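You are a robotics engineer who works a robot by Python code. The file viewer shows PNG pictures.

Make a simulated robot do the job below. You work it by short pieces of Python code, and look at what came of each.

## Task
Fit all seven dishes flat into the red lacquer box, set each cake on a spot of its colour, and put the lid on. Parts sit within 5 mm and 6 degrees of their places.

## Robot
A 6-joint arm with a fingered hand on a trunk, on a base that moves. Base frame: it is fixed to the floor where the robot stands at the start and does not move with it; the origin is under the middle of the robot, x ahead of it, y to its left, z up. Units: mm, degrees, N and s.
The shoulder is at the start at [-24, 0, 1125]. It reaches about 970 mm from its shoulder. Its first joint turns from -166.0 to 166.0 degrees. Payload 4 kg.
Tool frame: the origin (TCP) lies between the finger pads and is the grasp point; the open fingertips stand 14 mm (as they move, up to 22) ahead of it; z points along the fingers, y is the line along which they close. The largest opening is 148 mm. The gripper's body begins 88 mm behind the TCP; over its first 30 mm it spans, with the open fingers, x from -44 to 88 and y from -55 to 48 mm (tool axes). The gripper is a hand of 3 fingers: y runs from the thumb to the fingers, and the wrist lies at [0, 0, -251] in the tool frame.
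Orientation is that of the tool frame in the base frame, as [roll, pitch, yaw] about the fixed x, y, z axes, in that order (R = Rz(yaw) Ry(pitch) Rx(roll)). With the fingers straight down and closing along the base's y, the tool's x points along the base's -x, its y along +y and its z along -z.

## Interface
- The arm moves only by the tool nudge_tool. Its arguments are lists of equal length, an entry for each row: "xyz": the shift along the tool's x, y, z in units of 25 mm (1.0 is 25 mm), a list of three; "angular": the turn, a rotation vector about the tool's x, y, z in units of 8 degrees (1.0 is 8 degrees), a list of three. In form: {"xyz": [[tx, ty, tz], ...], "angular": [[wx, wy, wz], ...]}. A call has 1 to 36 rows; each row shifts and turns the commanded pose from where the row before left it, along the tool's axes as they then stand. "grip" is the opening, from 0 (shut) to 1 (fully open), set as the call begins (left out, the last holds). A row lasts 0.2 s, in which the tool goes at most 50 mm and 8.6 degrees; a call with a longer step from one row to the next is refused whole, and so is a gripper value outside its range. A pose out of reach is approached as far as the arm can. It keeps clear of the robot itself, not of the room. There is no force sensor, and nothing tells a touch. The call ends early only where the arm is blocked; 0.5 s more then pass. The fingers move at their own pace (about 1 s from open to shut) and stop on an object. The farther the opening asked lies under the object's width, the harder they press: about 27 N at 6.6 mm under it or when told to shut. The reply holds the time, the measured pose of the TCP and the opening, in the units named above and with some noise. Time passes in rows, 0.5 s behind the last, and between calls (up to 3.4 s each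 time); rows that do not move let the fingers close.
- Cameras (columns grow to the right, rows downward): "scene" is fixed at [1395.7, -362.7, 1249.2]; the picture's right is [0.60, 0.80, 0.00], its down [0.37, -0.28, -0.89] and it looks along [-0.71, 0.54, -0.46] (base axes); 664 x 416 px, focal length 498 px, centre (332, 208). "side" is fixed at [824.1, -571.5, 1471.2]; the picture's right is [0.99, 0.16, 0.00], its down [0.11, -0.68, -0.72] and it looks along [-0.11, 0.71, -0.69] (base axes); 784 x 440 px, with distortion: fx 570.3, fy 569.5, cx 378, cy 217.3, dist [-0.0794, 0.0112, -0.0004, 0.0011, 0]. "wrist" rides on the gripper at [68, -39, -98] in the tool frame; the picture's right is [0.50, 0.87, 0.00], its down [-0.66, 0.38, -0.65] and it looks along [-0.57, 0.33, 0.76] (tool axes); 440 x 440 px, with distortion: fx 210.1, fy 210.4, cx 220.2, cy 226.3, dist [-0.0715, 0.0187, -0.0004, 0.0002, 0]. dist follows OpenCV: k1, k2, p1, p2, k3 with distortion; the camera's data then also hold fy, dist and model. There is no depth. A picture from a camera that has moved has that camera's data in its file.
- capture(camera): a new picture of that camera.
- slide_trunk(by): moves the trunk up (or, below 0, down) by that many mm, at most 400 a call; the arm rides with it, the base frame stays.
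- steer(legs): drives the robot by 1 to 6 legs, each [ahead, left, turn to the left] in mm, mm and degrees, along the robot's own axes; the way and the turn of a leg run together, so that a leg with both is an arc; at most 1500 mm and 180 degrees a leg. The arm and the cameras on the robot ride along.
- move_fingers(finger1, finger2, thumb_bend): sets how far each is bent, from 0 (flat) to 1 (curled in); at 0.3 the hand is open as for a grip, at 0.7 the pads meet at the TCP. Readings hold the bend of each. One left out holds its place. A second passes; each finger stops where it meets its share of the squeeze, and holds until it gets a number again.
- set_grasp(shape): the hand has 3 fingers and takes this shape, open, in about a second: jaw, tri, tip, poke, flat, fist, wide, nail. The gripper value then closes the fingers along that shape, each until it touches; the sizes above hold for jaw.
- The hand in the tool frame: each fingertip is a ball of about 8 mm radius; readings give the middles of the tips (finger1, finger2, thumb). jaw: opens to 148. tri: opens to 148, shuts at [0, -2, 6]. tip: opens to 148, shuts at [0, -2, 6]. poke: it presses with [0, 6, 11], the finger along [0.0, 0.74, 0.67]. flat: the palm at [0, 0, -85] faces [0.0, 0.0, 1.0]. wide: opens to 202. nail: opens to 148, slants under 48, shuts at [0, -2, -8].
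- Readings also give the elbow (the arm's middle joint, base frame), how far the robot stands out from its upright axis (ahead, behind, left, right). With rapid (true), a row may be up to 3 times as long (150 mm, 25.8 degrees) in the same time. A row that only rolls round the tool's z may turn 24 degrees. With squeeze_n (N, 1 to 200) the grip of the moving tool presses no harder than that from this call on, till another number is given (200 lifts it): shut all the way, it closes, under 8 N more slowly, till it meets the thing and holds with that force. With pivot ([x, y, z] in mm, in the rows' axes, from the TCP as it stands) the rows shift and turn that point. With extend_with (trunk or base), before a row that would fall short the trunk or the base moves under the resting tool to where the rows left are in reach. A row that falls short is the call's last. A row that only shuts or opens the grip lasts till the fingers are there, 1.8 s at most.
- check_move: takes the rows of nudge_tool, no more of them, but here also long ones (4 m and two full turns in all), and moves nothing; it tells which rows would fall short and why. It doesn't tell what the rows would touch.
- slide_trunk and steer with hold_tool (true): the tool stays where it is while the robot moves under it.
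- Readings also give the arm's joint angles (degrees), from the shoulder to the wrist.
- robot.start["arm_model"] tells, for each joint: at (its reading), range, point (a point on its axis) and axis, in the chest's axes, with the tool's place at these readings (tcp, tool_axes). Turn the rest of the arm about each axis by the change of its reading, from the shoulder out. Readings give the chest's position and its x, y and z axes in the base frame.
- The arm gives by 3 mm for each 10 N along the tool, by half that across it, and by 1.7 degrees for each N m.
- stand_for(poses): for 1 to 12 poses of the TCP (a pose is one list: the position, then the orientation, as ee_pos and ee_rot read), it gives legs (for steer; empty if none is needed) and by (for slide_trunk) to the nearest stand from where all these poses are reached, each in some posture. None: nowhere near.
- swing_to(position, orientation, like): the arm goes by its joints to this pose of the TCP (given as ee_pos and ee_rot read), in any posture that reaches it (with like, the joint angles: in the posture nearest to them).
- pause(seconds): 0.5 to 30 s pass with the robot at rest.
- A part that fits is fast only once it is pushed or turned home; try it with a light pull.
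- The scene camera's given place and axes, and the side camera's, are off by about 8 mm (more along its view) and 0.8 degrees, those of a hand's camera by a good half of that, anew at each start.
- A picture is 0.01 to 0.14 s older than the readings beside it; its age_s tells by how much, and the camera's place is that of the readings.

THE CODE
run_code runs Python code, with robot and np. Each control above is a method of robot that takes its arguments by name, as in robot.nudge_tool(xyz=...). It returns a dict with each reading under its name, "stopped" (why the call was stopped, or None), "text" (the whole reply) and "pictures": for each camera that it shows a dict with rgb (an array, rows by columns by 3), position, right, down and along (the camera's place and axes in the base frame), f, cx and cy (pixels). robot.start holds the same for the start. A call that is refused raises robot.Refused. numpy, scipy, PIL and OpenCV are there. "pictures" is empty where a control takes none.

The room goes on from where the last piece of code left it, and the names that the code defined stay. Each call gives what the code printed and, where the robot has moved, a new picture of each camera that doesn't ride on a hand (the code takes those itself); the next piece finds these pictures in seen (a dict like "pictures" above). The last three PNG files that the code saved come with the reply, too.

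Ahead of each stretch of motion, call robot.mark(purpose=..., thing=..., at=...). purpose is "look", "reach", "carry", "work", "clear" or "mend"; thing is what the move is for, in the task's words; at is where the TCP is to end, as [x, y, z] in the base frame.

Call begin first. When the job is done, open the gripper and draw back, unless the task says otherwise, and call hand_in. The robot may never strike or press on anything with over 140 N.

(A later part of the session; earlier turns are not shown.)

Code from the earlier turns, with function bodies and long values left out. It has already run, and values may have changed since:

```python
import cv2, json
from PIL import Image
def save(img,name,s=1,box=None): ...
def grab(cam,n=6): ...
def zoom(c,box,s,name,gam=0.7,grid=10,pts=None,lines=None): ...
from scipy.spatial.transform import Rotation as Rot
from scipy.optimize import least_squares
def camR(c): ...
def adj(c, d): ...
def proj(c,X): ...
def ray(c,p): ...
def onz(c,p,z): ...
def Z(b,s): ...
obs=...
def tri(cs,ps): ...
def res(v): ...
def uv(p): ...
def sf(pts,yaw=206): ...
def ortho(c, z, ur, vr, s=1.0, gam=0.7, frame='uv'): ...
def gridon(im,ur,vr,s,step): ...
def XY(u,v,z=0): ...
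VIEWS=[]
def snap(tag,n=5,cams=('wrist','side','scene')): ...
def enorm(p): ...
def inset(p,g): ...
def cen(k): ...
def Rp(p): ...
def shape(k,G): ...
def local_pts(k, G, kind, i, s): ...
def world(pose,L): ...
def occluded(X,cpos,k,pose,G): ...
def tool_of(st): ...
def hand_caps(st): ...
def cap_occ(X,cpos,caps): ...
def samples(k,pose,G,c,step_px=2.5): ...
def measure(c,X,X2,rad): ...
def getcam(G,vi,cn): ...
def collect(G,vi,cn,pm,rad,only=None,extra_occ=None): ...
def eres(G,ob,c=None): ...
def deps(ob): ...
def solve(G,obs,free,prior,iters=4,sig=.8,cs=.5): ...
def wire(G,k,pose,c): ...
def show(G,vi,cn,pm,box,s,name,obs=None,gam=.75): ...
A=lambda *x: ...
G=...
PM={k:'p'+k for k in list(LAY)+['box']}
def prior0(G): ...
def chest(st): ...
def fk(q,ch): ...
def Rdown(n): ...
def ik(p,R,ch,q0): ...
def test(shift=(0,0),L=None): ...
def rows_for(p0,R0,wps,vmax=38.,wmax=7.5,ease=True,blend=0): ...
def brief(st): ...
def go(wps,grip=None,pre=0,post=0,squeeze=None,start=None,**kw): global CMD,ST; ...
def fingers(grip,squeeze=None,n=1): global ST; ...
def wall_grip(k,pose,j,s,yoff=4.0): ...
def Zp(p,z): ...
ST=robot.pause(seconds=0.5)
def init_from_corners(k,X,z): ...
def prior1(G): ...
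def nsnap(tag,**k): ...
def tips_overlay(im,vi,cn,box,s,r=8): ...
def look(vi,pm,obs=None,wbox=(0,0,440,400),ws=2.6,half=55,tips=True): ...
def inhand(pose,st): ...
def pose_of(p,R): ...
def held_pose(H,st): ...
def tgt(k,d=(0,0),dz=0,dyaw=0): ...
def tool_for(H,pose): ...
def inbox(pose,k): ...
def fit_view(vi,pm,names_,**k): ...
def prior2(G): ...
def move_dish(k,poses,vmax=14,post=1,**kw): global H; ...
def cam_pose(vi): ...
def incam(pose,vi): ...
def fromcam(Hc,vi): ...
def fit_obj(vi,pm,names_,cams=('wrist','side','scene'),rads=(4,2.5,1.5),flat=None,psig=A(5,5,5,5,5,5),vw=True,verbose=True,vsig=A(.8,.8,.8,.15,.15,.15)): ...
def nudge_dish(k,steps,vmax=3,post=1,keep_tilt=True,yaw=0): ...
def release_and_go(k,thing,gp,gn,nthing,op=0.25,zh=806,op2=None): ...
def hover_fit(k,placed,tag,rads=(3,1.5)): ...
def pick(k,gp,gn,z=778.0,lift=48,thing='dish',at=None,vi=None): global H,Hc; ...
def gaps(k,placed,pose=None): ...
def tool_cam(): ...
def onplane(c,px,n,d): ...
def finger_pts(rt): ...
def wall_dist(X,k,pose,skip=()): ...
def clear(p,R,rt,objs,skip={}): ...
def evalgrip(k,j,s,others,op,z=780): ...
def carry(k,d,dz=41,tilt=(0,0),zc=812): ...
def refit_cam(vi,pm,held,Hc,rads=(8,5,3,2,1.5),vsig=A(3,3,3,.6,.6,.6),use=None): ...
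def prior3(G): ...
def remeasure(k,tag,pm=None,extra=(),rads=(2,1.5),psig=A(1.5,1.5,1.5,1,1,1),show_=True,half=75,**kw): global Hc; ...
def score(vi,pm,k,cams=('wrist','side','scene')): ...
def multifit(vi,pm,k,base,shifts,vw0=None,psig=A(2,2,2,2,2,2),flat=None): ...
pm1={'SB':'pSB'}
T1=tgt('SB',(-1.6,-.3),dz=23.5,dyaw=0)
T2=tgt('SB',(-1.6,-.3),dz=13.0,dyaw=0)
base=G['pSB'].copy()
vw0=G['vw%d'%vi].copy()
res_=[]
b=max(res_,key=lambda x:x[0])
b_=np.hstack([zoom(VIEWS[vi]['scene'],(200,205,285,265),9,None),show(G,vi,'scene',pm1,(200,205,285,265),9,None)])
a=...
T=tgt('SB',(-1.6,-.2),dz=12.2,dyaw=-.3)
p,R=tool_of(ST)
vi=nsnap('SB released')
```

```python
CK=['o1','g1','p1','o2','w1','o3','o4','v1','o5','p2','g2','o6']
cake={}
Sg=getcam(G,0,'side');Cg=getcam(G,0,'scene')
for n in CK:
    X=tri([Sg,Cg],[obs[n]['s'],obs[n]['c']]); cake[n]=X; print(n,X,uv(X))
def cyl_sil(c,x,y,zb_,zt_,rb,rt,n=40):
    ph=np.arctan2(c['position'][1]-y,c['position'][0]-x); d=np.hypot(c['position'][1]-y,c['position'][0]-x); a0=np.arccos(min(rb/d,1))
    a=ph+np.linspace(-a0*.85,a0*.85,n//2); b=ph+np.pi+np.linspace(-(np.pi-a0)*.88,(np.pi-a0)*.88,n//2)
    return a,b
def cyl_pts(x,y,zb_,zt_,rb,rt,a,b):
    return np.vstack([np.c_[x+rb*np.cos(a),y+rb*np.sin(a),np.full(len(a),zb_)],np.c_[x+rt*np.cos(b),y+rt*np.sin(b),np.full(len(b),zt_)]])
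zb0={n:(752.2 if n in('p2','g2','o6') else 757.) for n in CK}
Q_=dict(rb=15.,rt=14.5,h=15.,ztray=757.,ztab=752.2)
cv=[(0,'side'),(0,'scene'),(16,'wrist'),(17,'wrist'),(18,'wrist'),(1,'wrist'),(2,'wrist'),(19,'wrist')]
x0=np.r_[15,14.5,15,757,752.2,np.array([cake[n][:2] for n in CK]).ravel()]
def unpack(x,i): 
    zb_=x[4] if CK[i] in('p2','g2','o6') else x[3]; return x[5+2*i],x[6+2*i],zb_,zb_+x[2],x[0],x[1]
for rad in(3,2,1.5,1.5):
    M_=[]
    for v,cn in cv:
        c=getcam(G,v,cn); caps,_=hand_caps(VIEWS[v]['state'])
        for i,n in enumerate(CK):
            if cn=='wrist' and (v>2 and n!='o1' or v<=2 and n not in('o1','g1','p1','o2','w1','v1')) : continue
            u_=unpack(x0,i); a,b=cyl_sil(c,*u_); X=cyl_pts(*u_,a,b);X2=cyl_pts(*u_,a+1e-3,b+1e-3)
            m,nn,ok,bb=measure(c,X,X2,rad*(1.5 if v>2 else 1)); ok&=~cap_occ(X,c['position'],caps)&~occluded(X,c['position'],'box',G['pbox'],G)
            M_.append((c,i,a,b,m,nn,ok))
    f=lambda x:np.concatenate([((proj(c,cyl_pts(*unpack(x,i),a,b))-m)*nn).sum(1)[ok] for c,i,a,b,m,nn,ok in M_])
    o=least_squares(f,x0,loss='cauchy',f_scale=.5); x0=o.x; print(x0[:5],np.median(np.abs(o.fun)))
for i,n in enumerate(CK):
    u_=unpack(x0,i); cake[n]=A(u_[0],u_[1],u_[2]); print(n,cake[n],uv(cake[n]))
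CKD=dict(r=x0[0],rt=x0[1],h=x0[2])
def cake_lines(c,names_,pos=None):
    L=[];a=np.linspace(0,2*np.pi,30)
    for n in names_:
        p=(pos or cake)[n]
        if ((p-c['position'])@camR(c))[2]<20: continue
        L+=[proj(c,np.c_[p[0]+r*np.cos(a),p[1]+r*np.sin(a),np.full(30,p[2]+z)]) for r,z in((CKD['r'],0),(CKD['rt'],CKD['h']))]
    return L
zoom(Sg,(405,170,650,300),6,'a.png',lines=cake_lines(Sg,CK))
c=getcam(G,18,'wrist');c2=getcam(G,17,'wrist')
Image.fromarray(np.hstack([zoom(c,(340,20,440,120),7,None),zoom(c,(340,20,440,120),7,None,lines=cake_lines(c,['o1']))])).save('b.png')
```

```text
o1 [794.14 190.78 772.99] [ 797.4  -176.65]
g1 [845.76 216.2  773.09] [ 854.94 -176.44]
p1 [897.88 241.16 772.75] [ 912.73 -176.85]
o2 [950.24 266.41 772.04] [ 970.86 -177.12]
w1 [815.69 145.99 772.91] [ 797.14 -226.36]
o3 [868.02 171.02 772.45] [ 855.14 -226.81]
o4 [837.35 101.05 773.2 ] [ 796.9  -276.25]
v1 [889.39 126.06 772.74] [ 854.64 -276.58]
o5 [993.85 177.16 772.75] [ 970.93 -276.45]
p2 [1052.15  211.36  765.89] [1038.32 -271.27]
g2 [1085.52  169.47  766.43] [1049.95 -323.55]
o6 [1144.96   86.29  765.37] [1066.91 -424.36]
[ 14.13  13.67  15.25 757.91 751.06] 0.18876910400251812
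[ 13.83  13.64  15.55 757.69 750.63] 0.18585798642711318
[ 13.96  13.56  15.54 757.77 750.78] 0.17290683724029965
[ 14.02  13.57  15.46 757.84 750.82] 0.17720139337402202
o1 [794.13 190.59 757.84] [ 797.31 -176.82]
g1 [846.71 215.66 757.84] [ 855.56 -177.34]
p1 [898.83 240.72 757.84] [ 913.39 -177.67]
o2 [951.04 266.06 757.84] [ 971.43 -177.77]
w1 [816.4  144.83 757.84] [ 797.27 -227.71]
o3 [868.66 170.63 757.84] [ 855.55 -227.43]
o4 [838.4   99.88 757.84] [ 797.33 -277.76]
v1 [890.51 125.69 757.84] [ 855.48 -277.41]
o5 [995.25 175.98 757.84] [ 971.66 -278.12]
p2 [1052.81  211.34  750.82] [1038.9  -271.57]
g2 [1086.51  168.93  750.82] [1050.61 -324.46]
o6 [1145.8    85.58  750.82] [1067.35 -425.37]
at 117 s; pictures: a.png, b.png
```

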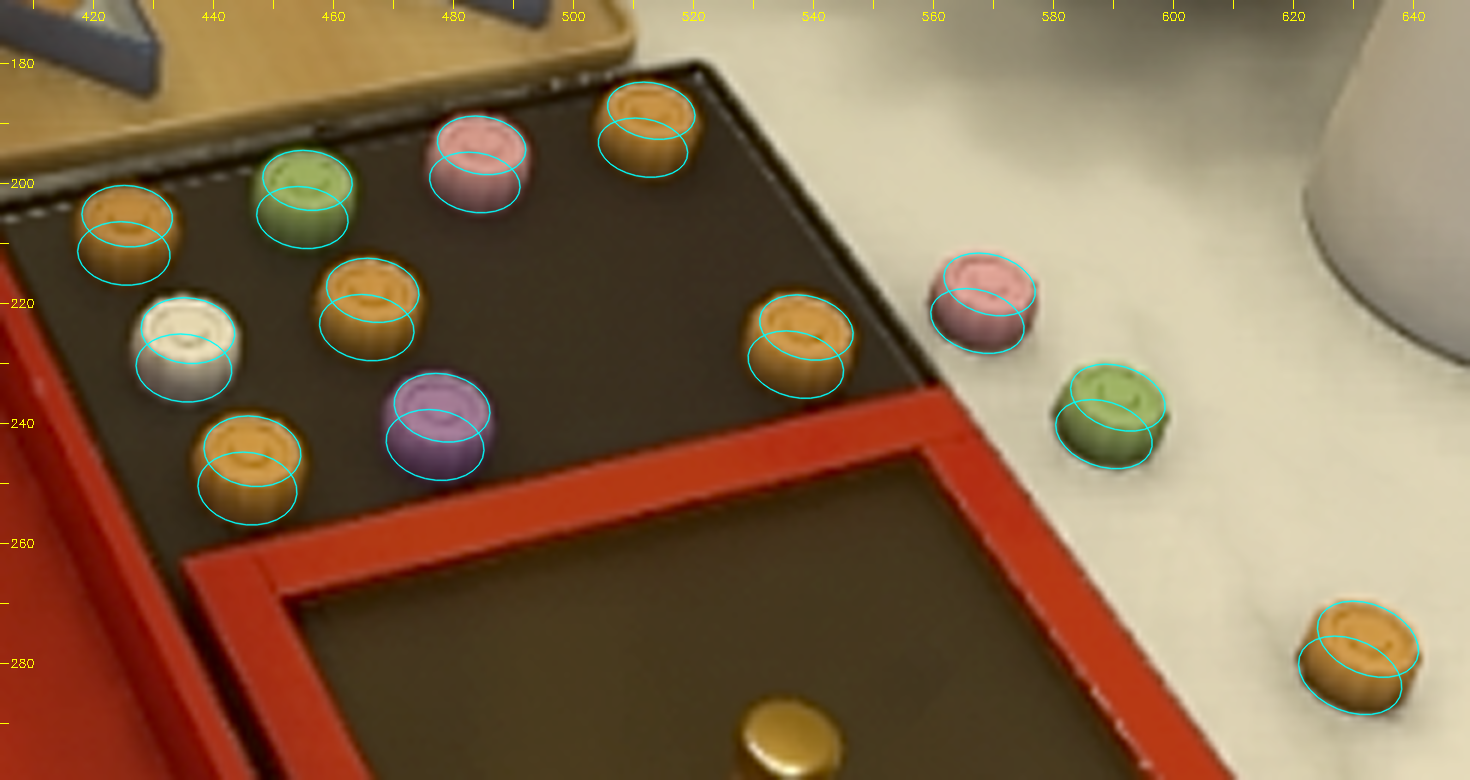

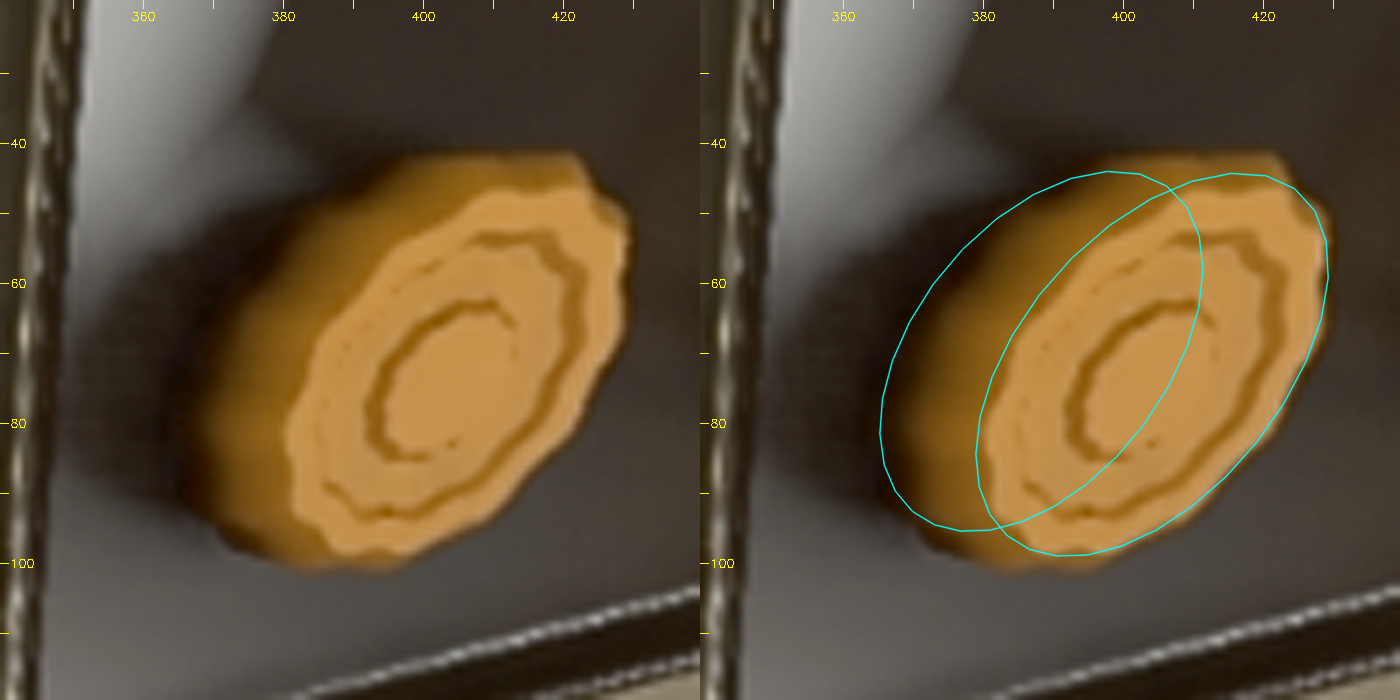

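```python
import inspect
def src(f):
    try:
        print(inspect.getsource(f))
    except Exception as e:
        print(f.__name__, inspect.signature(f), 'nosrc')
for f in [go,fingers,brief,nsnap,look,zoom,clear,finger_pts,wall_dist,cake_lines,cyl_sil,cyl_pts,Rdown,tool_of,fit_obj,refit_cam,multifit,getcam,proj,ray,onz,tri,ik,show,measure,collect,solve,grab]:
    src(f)
print({k:(np.round(v,2) if not isinstance(v,(dict,str)) else v) for k,v in G.items() if not k.startswith('v')})
print(PM)
print(cake, CK, CKD)
```

```text
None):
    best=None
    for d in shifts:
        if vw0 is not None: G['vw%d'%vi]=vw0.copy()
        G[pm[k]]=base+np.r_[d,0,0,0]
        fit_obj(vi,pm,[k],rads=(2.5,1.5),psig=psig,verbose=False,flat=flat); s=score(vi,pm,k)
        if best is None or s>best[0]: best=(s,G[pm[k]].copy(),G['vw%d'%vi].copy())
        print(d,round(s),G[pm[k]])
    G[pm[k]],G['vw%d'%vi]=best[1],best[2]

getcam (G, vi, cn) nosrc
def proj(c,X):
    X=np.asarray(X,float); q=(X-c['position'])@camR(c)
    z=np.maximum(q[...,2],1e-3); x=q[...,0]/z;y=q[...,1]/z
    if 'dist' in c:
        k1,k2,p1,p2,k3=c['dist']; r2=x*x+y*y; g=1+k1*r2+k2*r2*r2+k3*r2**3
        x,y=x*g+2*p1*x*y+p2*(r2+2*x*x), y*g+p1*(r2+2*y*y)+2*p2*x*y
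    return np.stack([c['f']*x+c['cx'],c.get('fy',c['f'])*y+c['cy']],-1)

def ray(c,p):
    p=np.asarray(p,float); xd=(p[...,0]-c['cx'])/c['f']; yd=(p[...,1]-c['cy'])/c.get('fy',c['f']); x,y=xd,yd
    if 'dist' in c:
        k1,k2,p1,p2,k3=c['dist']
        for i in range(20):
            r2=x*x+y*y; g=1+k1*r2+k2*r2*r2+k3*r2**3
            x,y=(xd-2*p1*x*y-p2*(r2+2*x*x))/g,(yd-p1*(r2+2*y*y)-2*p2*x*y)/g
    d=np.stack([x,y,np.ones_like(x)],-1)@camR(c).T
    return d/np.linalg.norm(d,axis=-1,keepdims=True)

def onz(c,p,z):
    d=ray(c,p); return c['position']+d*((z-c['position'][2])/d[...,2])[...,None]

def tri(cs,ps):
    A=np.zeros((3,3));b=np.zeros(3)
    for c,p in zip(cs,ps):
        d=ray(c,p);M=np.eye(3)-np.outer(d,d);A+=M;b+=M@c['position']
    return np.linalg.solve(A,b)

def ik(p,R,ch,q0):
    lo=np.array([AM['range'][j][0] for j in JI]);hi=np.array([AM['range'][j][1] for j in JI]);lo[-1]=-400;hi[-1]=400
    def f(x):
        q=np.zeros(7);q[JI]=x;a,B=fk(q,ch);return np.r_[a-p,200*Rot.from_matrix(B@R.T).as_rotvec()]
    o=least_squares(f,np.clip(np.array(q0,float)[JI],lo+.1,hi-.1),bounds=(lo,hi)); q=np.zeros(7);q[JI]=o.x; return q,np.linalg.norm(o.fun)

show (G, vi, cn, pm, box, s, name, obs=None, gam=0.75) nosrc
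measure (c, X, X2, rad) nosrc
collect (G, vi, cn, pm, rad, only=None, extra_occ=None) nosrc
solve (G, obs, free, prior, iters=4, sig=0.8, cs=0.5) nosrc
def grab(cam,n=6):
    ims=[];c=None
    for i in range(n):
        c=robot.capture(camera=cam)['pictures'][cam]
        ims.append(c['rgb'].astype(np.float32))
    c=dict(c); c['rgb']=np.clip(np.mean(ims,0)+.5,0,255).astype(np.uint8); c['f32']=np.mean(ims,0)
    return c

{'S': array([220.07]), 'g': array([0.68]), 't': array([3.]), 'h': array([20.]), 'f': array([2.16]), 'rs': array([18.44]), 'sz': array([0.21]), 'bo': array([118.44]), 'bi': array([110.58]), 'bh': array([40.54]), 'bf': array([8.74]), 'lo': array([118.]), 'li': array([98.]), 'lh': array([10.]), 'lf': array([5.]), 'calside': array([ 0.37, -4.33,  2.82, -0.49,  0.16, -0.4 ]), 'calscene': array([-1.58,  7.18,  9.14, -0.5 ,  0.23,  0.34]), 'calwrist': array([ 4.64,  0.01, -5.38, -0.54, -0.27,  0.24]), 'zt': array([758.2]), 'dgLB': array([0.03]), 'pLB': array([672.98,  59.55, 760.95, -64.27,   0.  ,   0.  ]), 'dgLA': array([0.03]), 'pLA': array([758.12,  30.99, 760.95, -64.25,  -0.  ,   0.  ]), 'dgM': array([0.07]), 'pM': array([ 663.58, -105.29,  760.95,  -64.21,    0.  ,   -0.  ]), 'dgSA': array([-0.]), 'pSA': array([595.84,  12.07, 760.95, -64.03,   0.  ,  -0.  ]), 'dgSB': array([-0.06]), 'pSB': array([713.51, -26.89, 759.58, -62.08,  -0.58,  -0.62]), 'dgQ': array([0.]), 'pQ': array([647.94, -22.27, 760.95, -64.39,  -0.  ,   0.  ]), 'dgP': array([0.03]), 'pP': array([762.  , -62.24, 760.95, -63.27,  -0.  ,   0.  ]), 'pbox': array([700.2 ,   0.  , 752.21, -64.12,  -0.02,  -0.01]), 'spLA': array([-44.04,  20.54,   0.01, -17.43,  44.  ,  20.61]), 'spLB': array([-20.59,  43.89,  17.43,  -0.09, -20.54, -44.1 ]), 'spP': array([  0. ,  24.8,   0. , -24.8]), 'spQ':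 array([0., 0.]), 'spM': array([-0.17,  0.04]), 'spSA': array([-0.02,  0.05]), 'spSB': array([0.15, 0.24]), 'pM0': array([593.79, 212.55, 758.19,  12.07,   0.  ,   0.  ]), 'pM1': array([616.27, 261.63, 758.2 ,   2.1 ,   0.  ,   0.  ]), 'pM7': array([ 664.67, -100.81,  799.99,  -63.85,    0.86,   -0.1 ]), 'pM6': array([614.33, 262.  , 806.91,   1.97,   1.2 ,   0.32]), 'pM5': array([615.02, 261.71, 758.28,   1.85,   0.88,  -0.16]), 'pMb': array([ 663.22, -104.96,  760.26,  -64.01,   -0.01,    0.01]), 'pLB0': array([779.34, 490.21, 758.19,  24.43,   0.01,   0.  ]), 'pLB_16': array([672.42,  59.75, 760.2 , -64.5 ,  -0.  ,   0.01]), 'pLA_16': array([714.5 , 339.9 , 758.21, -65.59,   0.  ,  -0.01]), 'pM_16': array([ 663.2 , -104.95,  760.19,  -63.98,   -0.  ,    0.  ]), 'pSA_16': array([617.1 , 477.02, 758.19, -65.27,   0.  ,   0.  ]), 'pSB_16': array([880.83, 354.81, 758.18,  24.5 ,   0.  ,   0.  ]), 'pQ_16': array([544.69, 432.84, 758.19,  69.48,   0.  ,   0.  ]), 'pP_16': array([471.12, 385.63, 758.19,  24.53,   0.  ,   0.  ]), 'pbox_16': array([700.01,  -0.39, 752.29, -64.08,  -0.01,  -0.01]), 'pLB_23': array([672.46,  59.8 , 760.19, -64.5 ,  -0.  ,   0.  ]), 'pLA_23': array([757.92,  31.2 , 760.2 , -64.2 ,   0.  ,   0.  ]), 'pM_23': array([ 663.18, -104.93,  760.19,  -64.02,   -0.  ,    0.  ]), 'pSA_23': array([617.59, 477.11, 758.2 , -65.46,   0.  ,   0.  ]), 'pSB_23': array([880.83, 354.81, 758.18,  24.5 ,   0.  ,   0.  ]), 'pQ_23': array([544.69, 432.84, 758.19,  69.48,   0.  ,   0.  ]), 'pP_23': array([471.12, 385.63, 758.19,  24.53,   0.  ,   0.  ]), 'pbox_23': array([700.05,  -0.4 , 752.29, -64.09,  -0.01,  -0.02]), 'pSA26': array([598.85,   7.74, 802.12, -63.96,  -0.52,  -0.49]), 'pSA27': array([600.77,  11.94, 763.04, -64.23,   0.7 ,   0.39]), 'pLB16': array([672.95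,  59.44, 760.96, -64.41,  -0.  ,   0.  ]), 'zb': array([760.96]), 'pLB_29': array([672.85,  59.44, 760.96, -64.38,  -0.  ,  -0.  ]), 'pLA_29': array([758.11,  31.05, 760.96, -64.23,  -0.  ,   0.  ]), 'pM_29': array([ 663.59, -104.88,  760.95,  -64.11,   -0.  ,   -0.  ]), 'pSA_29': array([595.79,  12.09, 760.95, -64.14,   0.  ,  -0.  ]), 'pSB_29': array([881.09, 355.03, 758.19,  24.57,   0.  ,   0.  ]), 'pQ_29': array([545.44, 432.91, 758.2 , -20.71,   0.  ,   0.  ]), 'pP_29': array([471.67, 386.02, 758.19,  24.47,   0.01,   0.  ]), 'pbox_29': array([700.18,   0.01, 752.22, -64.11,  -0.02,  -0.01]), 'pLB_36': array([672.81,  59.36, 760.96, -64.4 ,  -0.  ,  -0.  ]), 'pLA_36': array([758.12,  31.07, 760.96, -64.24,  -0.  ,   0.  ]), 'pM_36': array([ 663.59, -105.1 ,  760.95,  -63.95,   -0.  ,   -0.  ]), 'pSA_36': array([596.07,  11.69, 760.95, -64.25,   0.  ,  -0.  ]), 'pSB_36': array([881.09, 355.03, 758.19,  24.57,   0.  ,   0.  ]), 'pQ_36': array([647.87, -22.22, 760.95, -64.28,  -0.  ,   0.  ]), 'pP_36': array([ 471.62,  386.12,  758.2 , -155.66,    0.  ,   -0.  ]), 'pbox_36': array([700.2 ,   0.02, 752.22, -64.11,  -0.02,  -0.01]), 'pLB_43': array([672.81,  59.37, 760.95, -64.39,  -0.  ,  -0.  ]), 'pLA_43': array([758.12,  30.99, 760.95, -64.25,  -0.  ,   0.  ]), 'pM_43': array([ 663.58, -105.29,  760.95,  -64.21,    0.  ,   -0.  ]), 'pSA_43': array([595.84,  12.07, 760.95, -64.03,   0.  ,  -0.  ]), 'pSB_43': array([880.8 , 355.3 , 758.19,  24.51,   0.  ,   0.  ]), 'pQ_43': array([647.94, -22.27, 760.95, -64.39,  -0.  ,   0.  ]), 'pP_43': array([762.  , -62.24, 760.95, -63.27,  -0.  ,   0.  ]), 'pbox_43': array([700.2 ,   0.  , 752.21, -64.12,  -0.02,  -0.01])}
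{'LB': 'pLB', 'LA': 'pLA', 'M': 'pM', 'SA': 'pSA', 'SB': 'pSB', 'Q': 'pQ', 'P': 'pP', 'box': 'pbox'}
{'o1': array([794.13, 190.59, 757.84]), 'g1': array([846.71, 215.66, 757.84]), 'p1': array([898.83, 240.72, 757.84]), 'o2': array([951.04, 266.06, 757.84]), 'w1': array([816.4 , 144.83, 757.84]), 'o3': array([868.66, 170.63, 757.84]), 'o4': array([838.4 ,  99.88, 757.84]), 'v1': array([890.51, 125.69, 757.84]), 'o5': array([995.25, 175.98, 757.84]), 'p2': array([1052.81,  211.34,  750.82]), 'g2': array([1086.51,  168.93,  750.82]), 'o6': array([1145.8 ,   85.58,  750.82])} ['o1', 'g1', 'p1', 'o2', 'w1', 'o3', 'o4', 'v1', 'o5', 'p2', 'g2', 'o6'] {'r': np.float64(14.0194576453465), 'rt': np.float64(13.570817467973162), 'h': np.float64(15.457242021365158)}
at 117 s; pictures: none, as the robot has not moved
```

```python
G['pSB']=A(G['pSB'][0],G['pSB'][1],G['zb'][0],-63.0,0,0)
SPOT={}
for k in ['LB','LA','P','Q','M','SA','SB']:
    for i,s in enumerate(G['sp'+k].reshape(-1,2)):
        SPOT[k+str(i)]=(k,s)
def spot(n):
    k,s=SPOT[n]; return world(G['p'+k],np.r_[s,G['f'][0]])
for n in SPOT:
    k,s=SPOT[n]; p=spot(n)
    o,nn,h,f=shape(k,G)
    d=[abs(np.cross(np.r_[(nn[(j+1)%len(nn)]-nn[j])[:2],0],np.r_[(s-nn[j][:2]),0])[2])/np.linalg.norm((nn[(j+1)%len(nn)]-nn[j])[:2]) for j in range(len(nn))]
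    print(n,np.round(uv(p),1),round(p[2],1),np.round(d,1))
OBJ=lambda:{k:G[PM[k]] for k in PM}
def cake_clear(p,R,rt,names,pos=None):
    X=(p+finger_pts(rt)@R.T).reshape(-1,3); best=99
    for n in names:
        c=(pos or cake)[n]; d=np.hypot(np.maximum(np.linalg.norm(X[:,:2]-c[:2],axis=1)-15.5,0),np.maximum(X[:,2]-c[2]-15.5,0)).min()-8.3
        best=min(best,d)
    return best
def wclear(p,R,rt): return min(v.min() for v in clear(p,R,rt,OBJ()).values())
def zmin(xy,n,rts=(22,25.5),m=0.3):
    R=Rdown(n); lo,hi=780.8,815
    ok=lambda z:min(wclear(np.r_[xy,z],R,rt) for rt in rts)>=m
    if ok(lo): return lo
    for i in range(7):
        z=(lo+hi)/2
        if ok(z): hi=z
        else: lo=z
    return hi
ZT={}
for s in SPOT:
    ZT[s]=np.array([zmin(spot(s)[:2],n) for n in range(0,120,5)])-780.8
    print(s,np.round(ZT[s]).astype(int))
vi=nsnap('cakes0')
ims=[]
for cn,s in(('scene',5),('side',5)):
    c=getcam(G,vi,cn); q=proj(c,np.array([cake[n] for n in CK])); b=(int(q[:,0].min()-20),int(q[:,1].min()-25),int(q[:,0].max()+20),int(q[:,1].max()+20))
    zoom(c,b,s,cn+'.png',lines=cake_lines(c,CK))
c=getcam(G,vi,'wrist'); zoom(c,(0,0,440,440),2.2,'a.png',lines=cake_lines(c,CK))
```

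```text
LB0 [ 675.  -221.1] 763.1 [87.5 25.4 21.3]
LB1 [ 630.8 -258.9] 763.1 [29.5 29.6 59.3]
LB2 [ 587.  -220.7] 763.1 [25.2 87.6 21.3]
LA0 [ 715.7 -260.5] 763.1 [25.3 87.5 21.3]
LA1 [ 677.6 -304.4] 763.1 [29.6 29.5 59.3]
LA2 [ 715.4 -348.6] 763.1 [87.6 25.3 21.3]
P0 [ 682.4 -389.7] 763.1 [52.7 23.8 17.7 23.8]
P1 [ 632.8 -390.3] 763.1 [17.7 23.8 52.7 23.8]
Q0 [ 572.6 -304. ] 763.1 [35.2 35.2 35.2 35.2]
M0 [ 550.3 -385.4] 763.1 [28.5 28.6 28.3]
SA0 [ 540.9 -250.3] 763.1 [19.2 19.1 19.1]
SB0 [ 629.8 -337.1] 763.1 [19.5 19.  19.1]
LB0 [26 26 26 27 27 27 27 27 27 27 26 26 26 26 25 24 20 16 11 16 20 24 25 26]
LB1 [13 14 14 14 14 14 13 14 14 14 14 14 13 13 12 10  8  6  2  6  8 10 12 13]
LB2 [26 26 27 27 27 27 27 27 27 27 26 26 26 26 25 24 21 16 11 17 21 24 25 26]
LA0 [11 17 21 24 25 26 26 26 27 27 27 27 27 27 27 27 27 26 26 26 25 24 21 17]
LA1 [ 2  6  9 10 12 13 13 14 14 14 14 14 13 14 14 14 14 14 13 13 12 10  8  5]
LA2 [11 17 21 24 25 26 26 26 27 27 27 27 27 27 27 27 27 26 26 26 25 24 21 17]
P0 [24 23 20 17 15 15 15 15 15 17 20 23 24 25 26 26 26 26 26 26 26 26 26 25]
P1 [25 24 22 19 15 15 15 15 15 19 22 24 25 26 26 26 26 26 26 26 26 26 26 26]
Q0 [6 7 7 7 7 6 6 7 7 7 7 6 6 7 7 7 7 6 6 7 7 7 7 6]
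M0 [24 24 24 23 22 21 18 16 13  9 13 16 18 20 21 22 23 24 24 24 23 23 24 24]
SA0 [27 27 27 27 27 27 27 26 26 26 25 22 18 22 25 26 26 26 27 27 27 27 27 27]
SB0 [15 15 15 15 15 15 15 15 15 15 15 15 15 15 15 15 15 15 15 15 15 15 15 15]
at 117 s; pictures: scene.png, side.png, a.png
```

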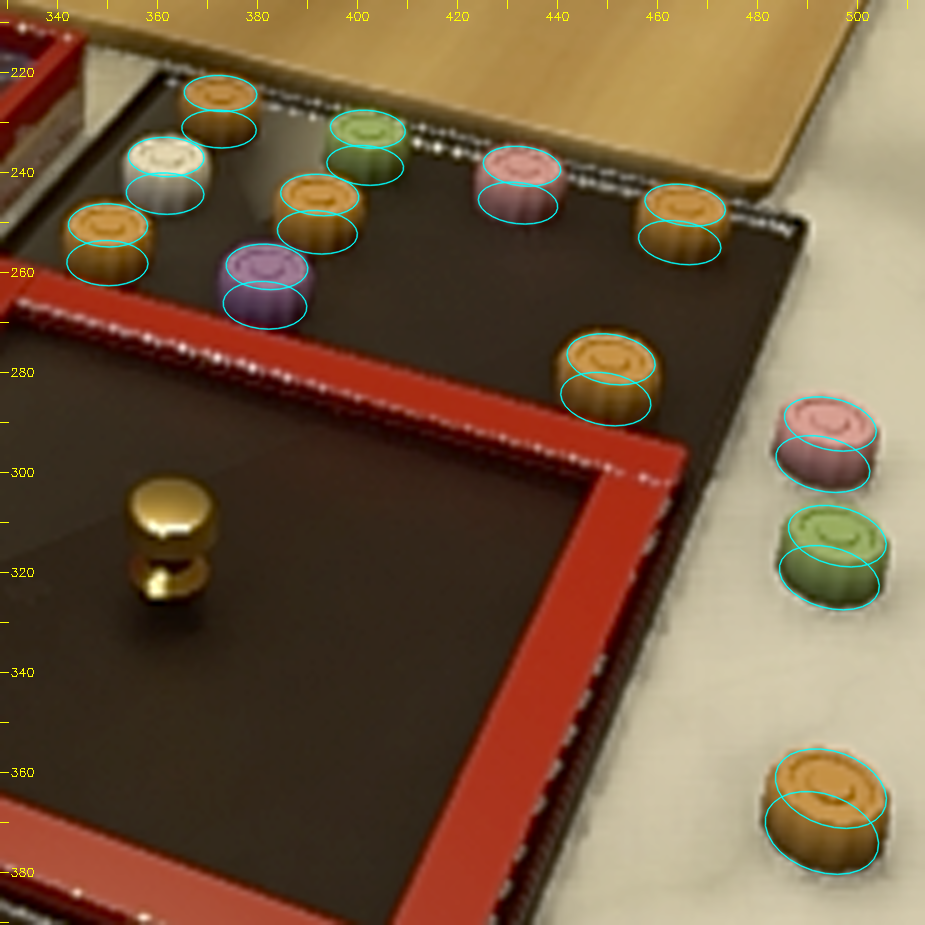

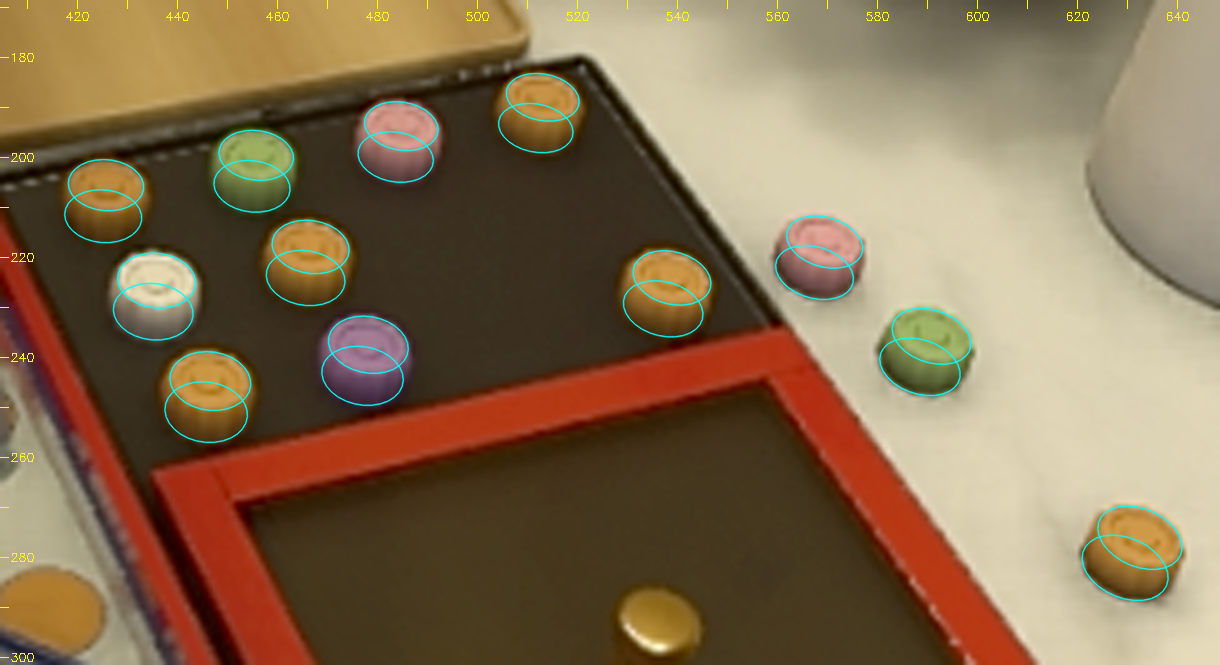

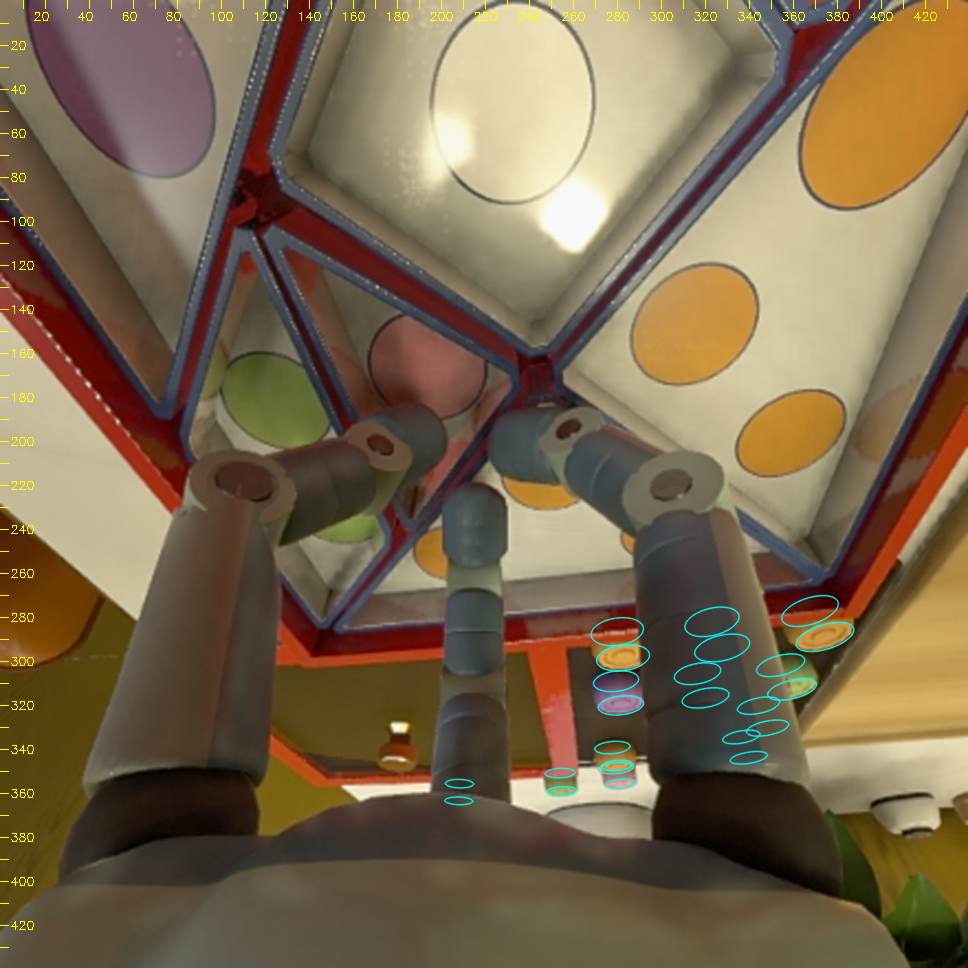

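```python
GH=13.0   # tip-ball centre above the cake's bottom
def lid_clear(p,R,rt):
    X=(p+finger_pts(rt)@R.T).reshape(-1,3); U=np.array([uv(x)[:2] for x in X])
    d=np.hypot(np.maximum(np.abs(U[:,0]-883)-119,0),np.maximum(np.abs(U[:,1]+425.5)-119,0))
    return (np.hypot(d,np.maximum(X[:,2]-769,0))-8.3).min()
def pick_clear(n,yaw,left,rt=28.5):
    p=cake[n]+[0,0,GH+6];R=Rdown(yaw)
    return min(cake_clear(p,R,rt,[m for m in left if m!=n]),clear(p,R,rt,{'box':G['pbox']})['box'].min(),lid_clear(p,R,rt))
print('yaw ',np.arange(0,120,10))
for n in CK: print(n,np.round([pick_clear(n,y,CK) for y in range(0,120,10)]).astype(int))
ims=[]
c=getcam(G,vi,'scene'); ims.append(zoom(c,(440,205,510,275),11,None,gam=.55))
c=getcam(G,vi,'side'); ims.append(zoom(c,(480,160,550,230),11,None,gam=.55))
Image.fromarray(np.hstack(ims)).save('a.png')
print(ST['joint angles'])
```

```text
yaw  [  0  10  20  30  40  50  60  70  80  90 100 110]
o1 [ 5  0  0  2  6  3  2  0 -3 -4 -3  0]
g1 [ 2  3  6 10  6  3  2 -1 -4 -5 -4 -1]
p1 [ 2  3  6 10  6  3  2  3  6 10  6  3]
o2 [ 2  3  6 10 16 21 26 21 16 10  6  3]
w1 [-3 -2 -3 -4 -3  0  2 -1 -4 -5 -4 -2]
o3 [ 2 -1 -4 -5 -4 -1  4 -1 -4 -5 -4 -1]
o4 [-4 -2 -4 -5 -4 -1 -4 -6 -6 -6 -6 -6]
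v1 [-4 -1 -4 -5 -4 -1 -4 -5 -6 -6 -6 -5]
o5 [-4 -1  2  6  2 -1 -4 -6 -6 -6 -6 -6]
p2 [ 2  6  8 10  7  8 12  8  4  0 -1 -1]
g2 [ 5  6  4  0 -1 -1  2  6 11 10  7  6]
o6 [19 20 21 24 28 33 38 33 28 24 21 20]
[21.6, 21.3, 0.0, 118.7, 7.5, 29.4, -78.0]
at 117 s; pictures: a.png
```

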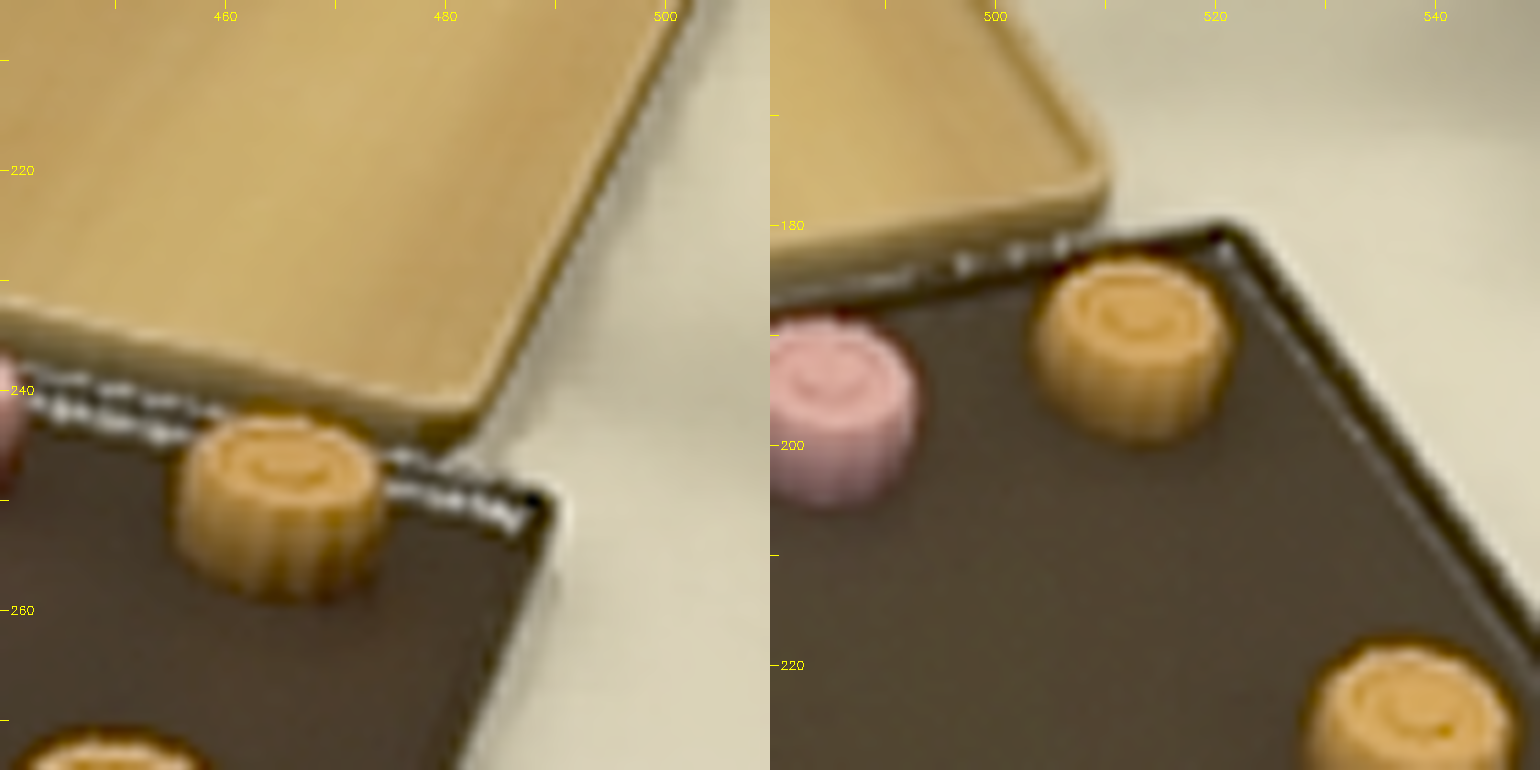

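```python
seen_=set()
for i,v in enumerate(VIEWS):
    s=v['state']; f=np.array(s['fingertips']); key=round(s['opening'])
    if key in seen_: continue
    seen_.add(key); print(i,s['opening'],np.round(np.hypot(f[:,0],f[:,1]),1),f[:,2],s['bend'])
import dis
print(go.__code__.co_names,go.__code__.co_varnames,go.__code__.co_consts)
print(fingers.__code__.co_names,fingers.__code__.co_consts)
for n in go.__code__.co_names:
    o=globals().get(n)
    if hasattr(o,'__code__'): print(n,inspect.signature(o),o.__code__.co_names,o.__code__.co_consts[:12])
```

```text
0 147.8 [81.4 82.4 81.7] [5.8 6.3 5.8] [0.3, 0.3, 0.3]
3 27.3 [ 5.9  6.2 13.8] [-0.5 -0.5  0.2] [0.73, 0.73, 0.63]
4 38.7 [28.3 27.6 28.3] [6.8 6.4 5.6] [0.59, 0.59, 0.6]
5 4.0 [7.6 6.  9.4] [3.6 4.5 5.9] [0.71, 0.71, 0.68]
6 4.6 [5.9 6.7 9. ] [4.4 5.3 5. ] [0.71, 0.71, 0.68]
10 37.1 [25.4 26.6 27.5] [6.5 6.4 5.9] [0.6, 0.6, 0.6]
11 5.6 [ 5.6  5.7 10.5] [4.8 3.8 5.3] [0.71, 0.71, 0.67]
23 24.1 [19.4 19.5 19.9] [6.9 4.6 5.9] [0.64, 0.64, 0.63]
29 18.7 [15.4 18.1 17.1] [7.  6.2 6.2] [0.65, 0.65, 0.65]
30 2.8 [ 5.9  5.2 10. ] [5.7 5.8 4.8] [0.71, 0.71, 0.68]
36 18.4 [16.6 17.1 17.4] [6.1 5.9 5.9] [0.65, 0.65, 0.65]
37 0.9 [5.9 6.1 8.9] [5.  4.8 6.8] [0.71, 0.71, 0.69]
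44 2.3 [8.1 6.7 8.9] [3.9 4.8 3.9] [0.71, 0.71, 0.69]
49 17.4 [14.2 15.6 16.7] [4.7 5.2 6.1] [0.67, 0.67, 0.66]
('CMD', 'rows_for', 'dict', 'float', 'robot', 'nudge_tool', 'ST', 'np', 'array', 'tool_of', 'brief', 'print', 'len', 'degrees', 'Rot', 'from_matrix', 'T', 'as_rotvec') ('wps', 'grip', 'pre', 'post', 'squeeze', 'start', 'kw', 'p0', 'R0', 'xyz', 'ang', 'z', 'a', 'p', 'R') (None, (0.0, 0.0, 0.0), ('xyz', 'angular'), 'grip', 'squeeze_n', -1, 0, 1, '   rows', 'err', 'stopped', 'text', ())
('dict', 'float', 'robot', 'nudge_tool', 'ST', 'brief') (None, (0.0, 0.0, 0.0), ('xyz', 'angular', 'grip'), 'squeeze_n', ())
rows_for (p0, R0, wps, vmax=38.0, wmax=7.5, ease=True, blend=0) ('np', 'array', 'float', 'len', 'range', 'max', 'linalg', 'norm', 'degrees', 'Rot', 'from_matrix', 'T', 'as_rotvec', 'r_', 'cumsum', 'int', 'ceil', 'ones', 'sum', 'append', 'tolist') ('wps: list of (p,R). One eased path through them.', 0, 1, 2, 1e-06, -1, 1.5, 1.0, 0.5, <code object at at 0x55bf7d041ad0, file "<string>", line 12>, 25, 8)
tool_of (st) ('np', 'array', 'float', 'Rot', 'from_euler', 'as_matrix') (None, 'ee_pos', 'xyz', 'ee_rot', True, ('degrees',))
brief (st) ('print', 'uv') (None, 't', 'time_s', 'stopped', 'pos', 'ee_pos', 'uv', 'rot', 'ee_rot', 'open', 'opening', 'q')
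at 117 s; pictures: none, as the robot has not moved
```

```python
def yaw_of(R):
    y=R[:,1]; return (np.degrees(np.arctan2(y[1],y[0]))-26+180)%360-180
def arc(p0,R0,p1,R1,zt,up0,up1,vend=14,v0=None):
    """straight up to up0, rounded over at zt, straight down from up1 to p1; the turn runs on the high part"""
    p0=np.array(p0,float);p1=np.array(p1,float);d=p1-p0;d[2]=0;L=np.linalg.norm(d);e=d/L;a=min(22,L/4)
    rv=Rot.from_matrix(R0.T@R1).as_rotvec(); Rs=lambda s:R0@Rot.from_rotvec(rv*s).as_matrix()
    w=[]
    if up0>p0[2]+1: w.append((Zp(p0,up0),R0) if v0 is None else (Zp(p0,up0),R0,v0))
    up0=max(up0,p0[2]); 
    w+=[(Zp(p0+e*a*.35,up0+(zt-up0)*.7),Rs(a*.35/L)),(Zp(p0+e*a,zt),Rs(a/L)),(Zp(p1-e*a,zt),Rs(1-a/L))]
    up1=max(up1,p1[2])
    w+=[(Zp(p1-e*a*.35,up1+(zt-up1)*.7),Rs(1-a*.35/L)),(Zp(p1,up1),R1)]
    if up1>p1[2]+.5: w.append((p1,R1,vend))
    return w
CUR='o3'; R1=Rdown(60); tp=cake[CUR]+[0,0,GH+6]
robot.mark(purpose='reach',thing='orange cake',at=tp.tolist())
p0,R0=tool_of(ST)
go(arc(p0,R0,Zp(tp,795.5),R1,824,806,806),grip=41/148,start=(p0,R0))
vi=nsnap('o3 hover')
def cview(vi,names,pos=None,extra=None,wbox=(60,20,380,340),ws=3,half=32):
    c=getcam(G,vi,'wrist'); L=cake_lines(c,names,pos)+(extra(c) if extra else [])
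    im=zoom(c,wbox,ws,None,lines=L); tips_overlay(im,vi,'wrist',wbox,ws); ims=[]
    H=im.shape[0]
    for cn in('scene','side'):
        c=getcam(G,vi,cn); q=proj(c,A(*VIEWS[vi]['state']['ee_pos'])-[0,0,15]).astype(int); b=(q[0]-half,q[1]-half,q[0]+half,q[1]+half); s=H/2/(2*half)
        ims.append(zoom(c,b,s,None,lines=cake_lines(c,names,pos)+(extra(c) if extra else [])))
    r=np.vstack(ims); Image.fromarray(np.hstack([im,cv2.resize(r,(r.shape[1],H))])).save('a.png')
cview(vi,CK); print(ST['fingertips'])
```

```text
t 119.7 stopped None pos [868.0, 171.6, 791.3] uv [ 855.38 -226.27] rot [-179.6, 0.0, 176.3] open 40.8 q [5.2, 41.3, 0.0, 76.1, 0.7, 52.0, -65.8]
   tips [[24.5, 14.3, 5.7], [-24.7, 13.5, 5.9], [0.1, -29.0, 6.3]] [0.59, 0.59, 0.59] chest [266.8, -57.9, 1030.2]
   rows 9 err [-0.66  0.97 -4.2 ] [-0.4   0.03  0.3 ]
[[24.5, 14.3, 5.7], [-24.7, 13.5, 5.9], [0.1, -29.0, 6.3]]
at 120 s; pictures: scene, side, a.png
```

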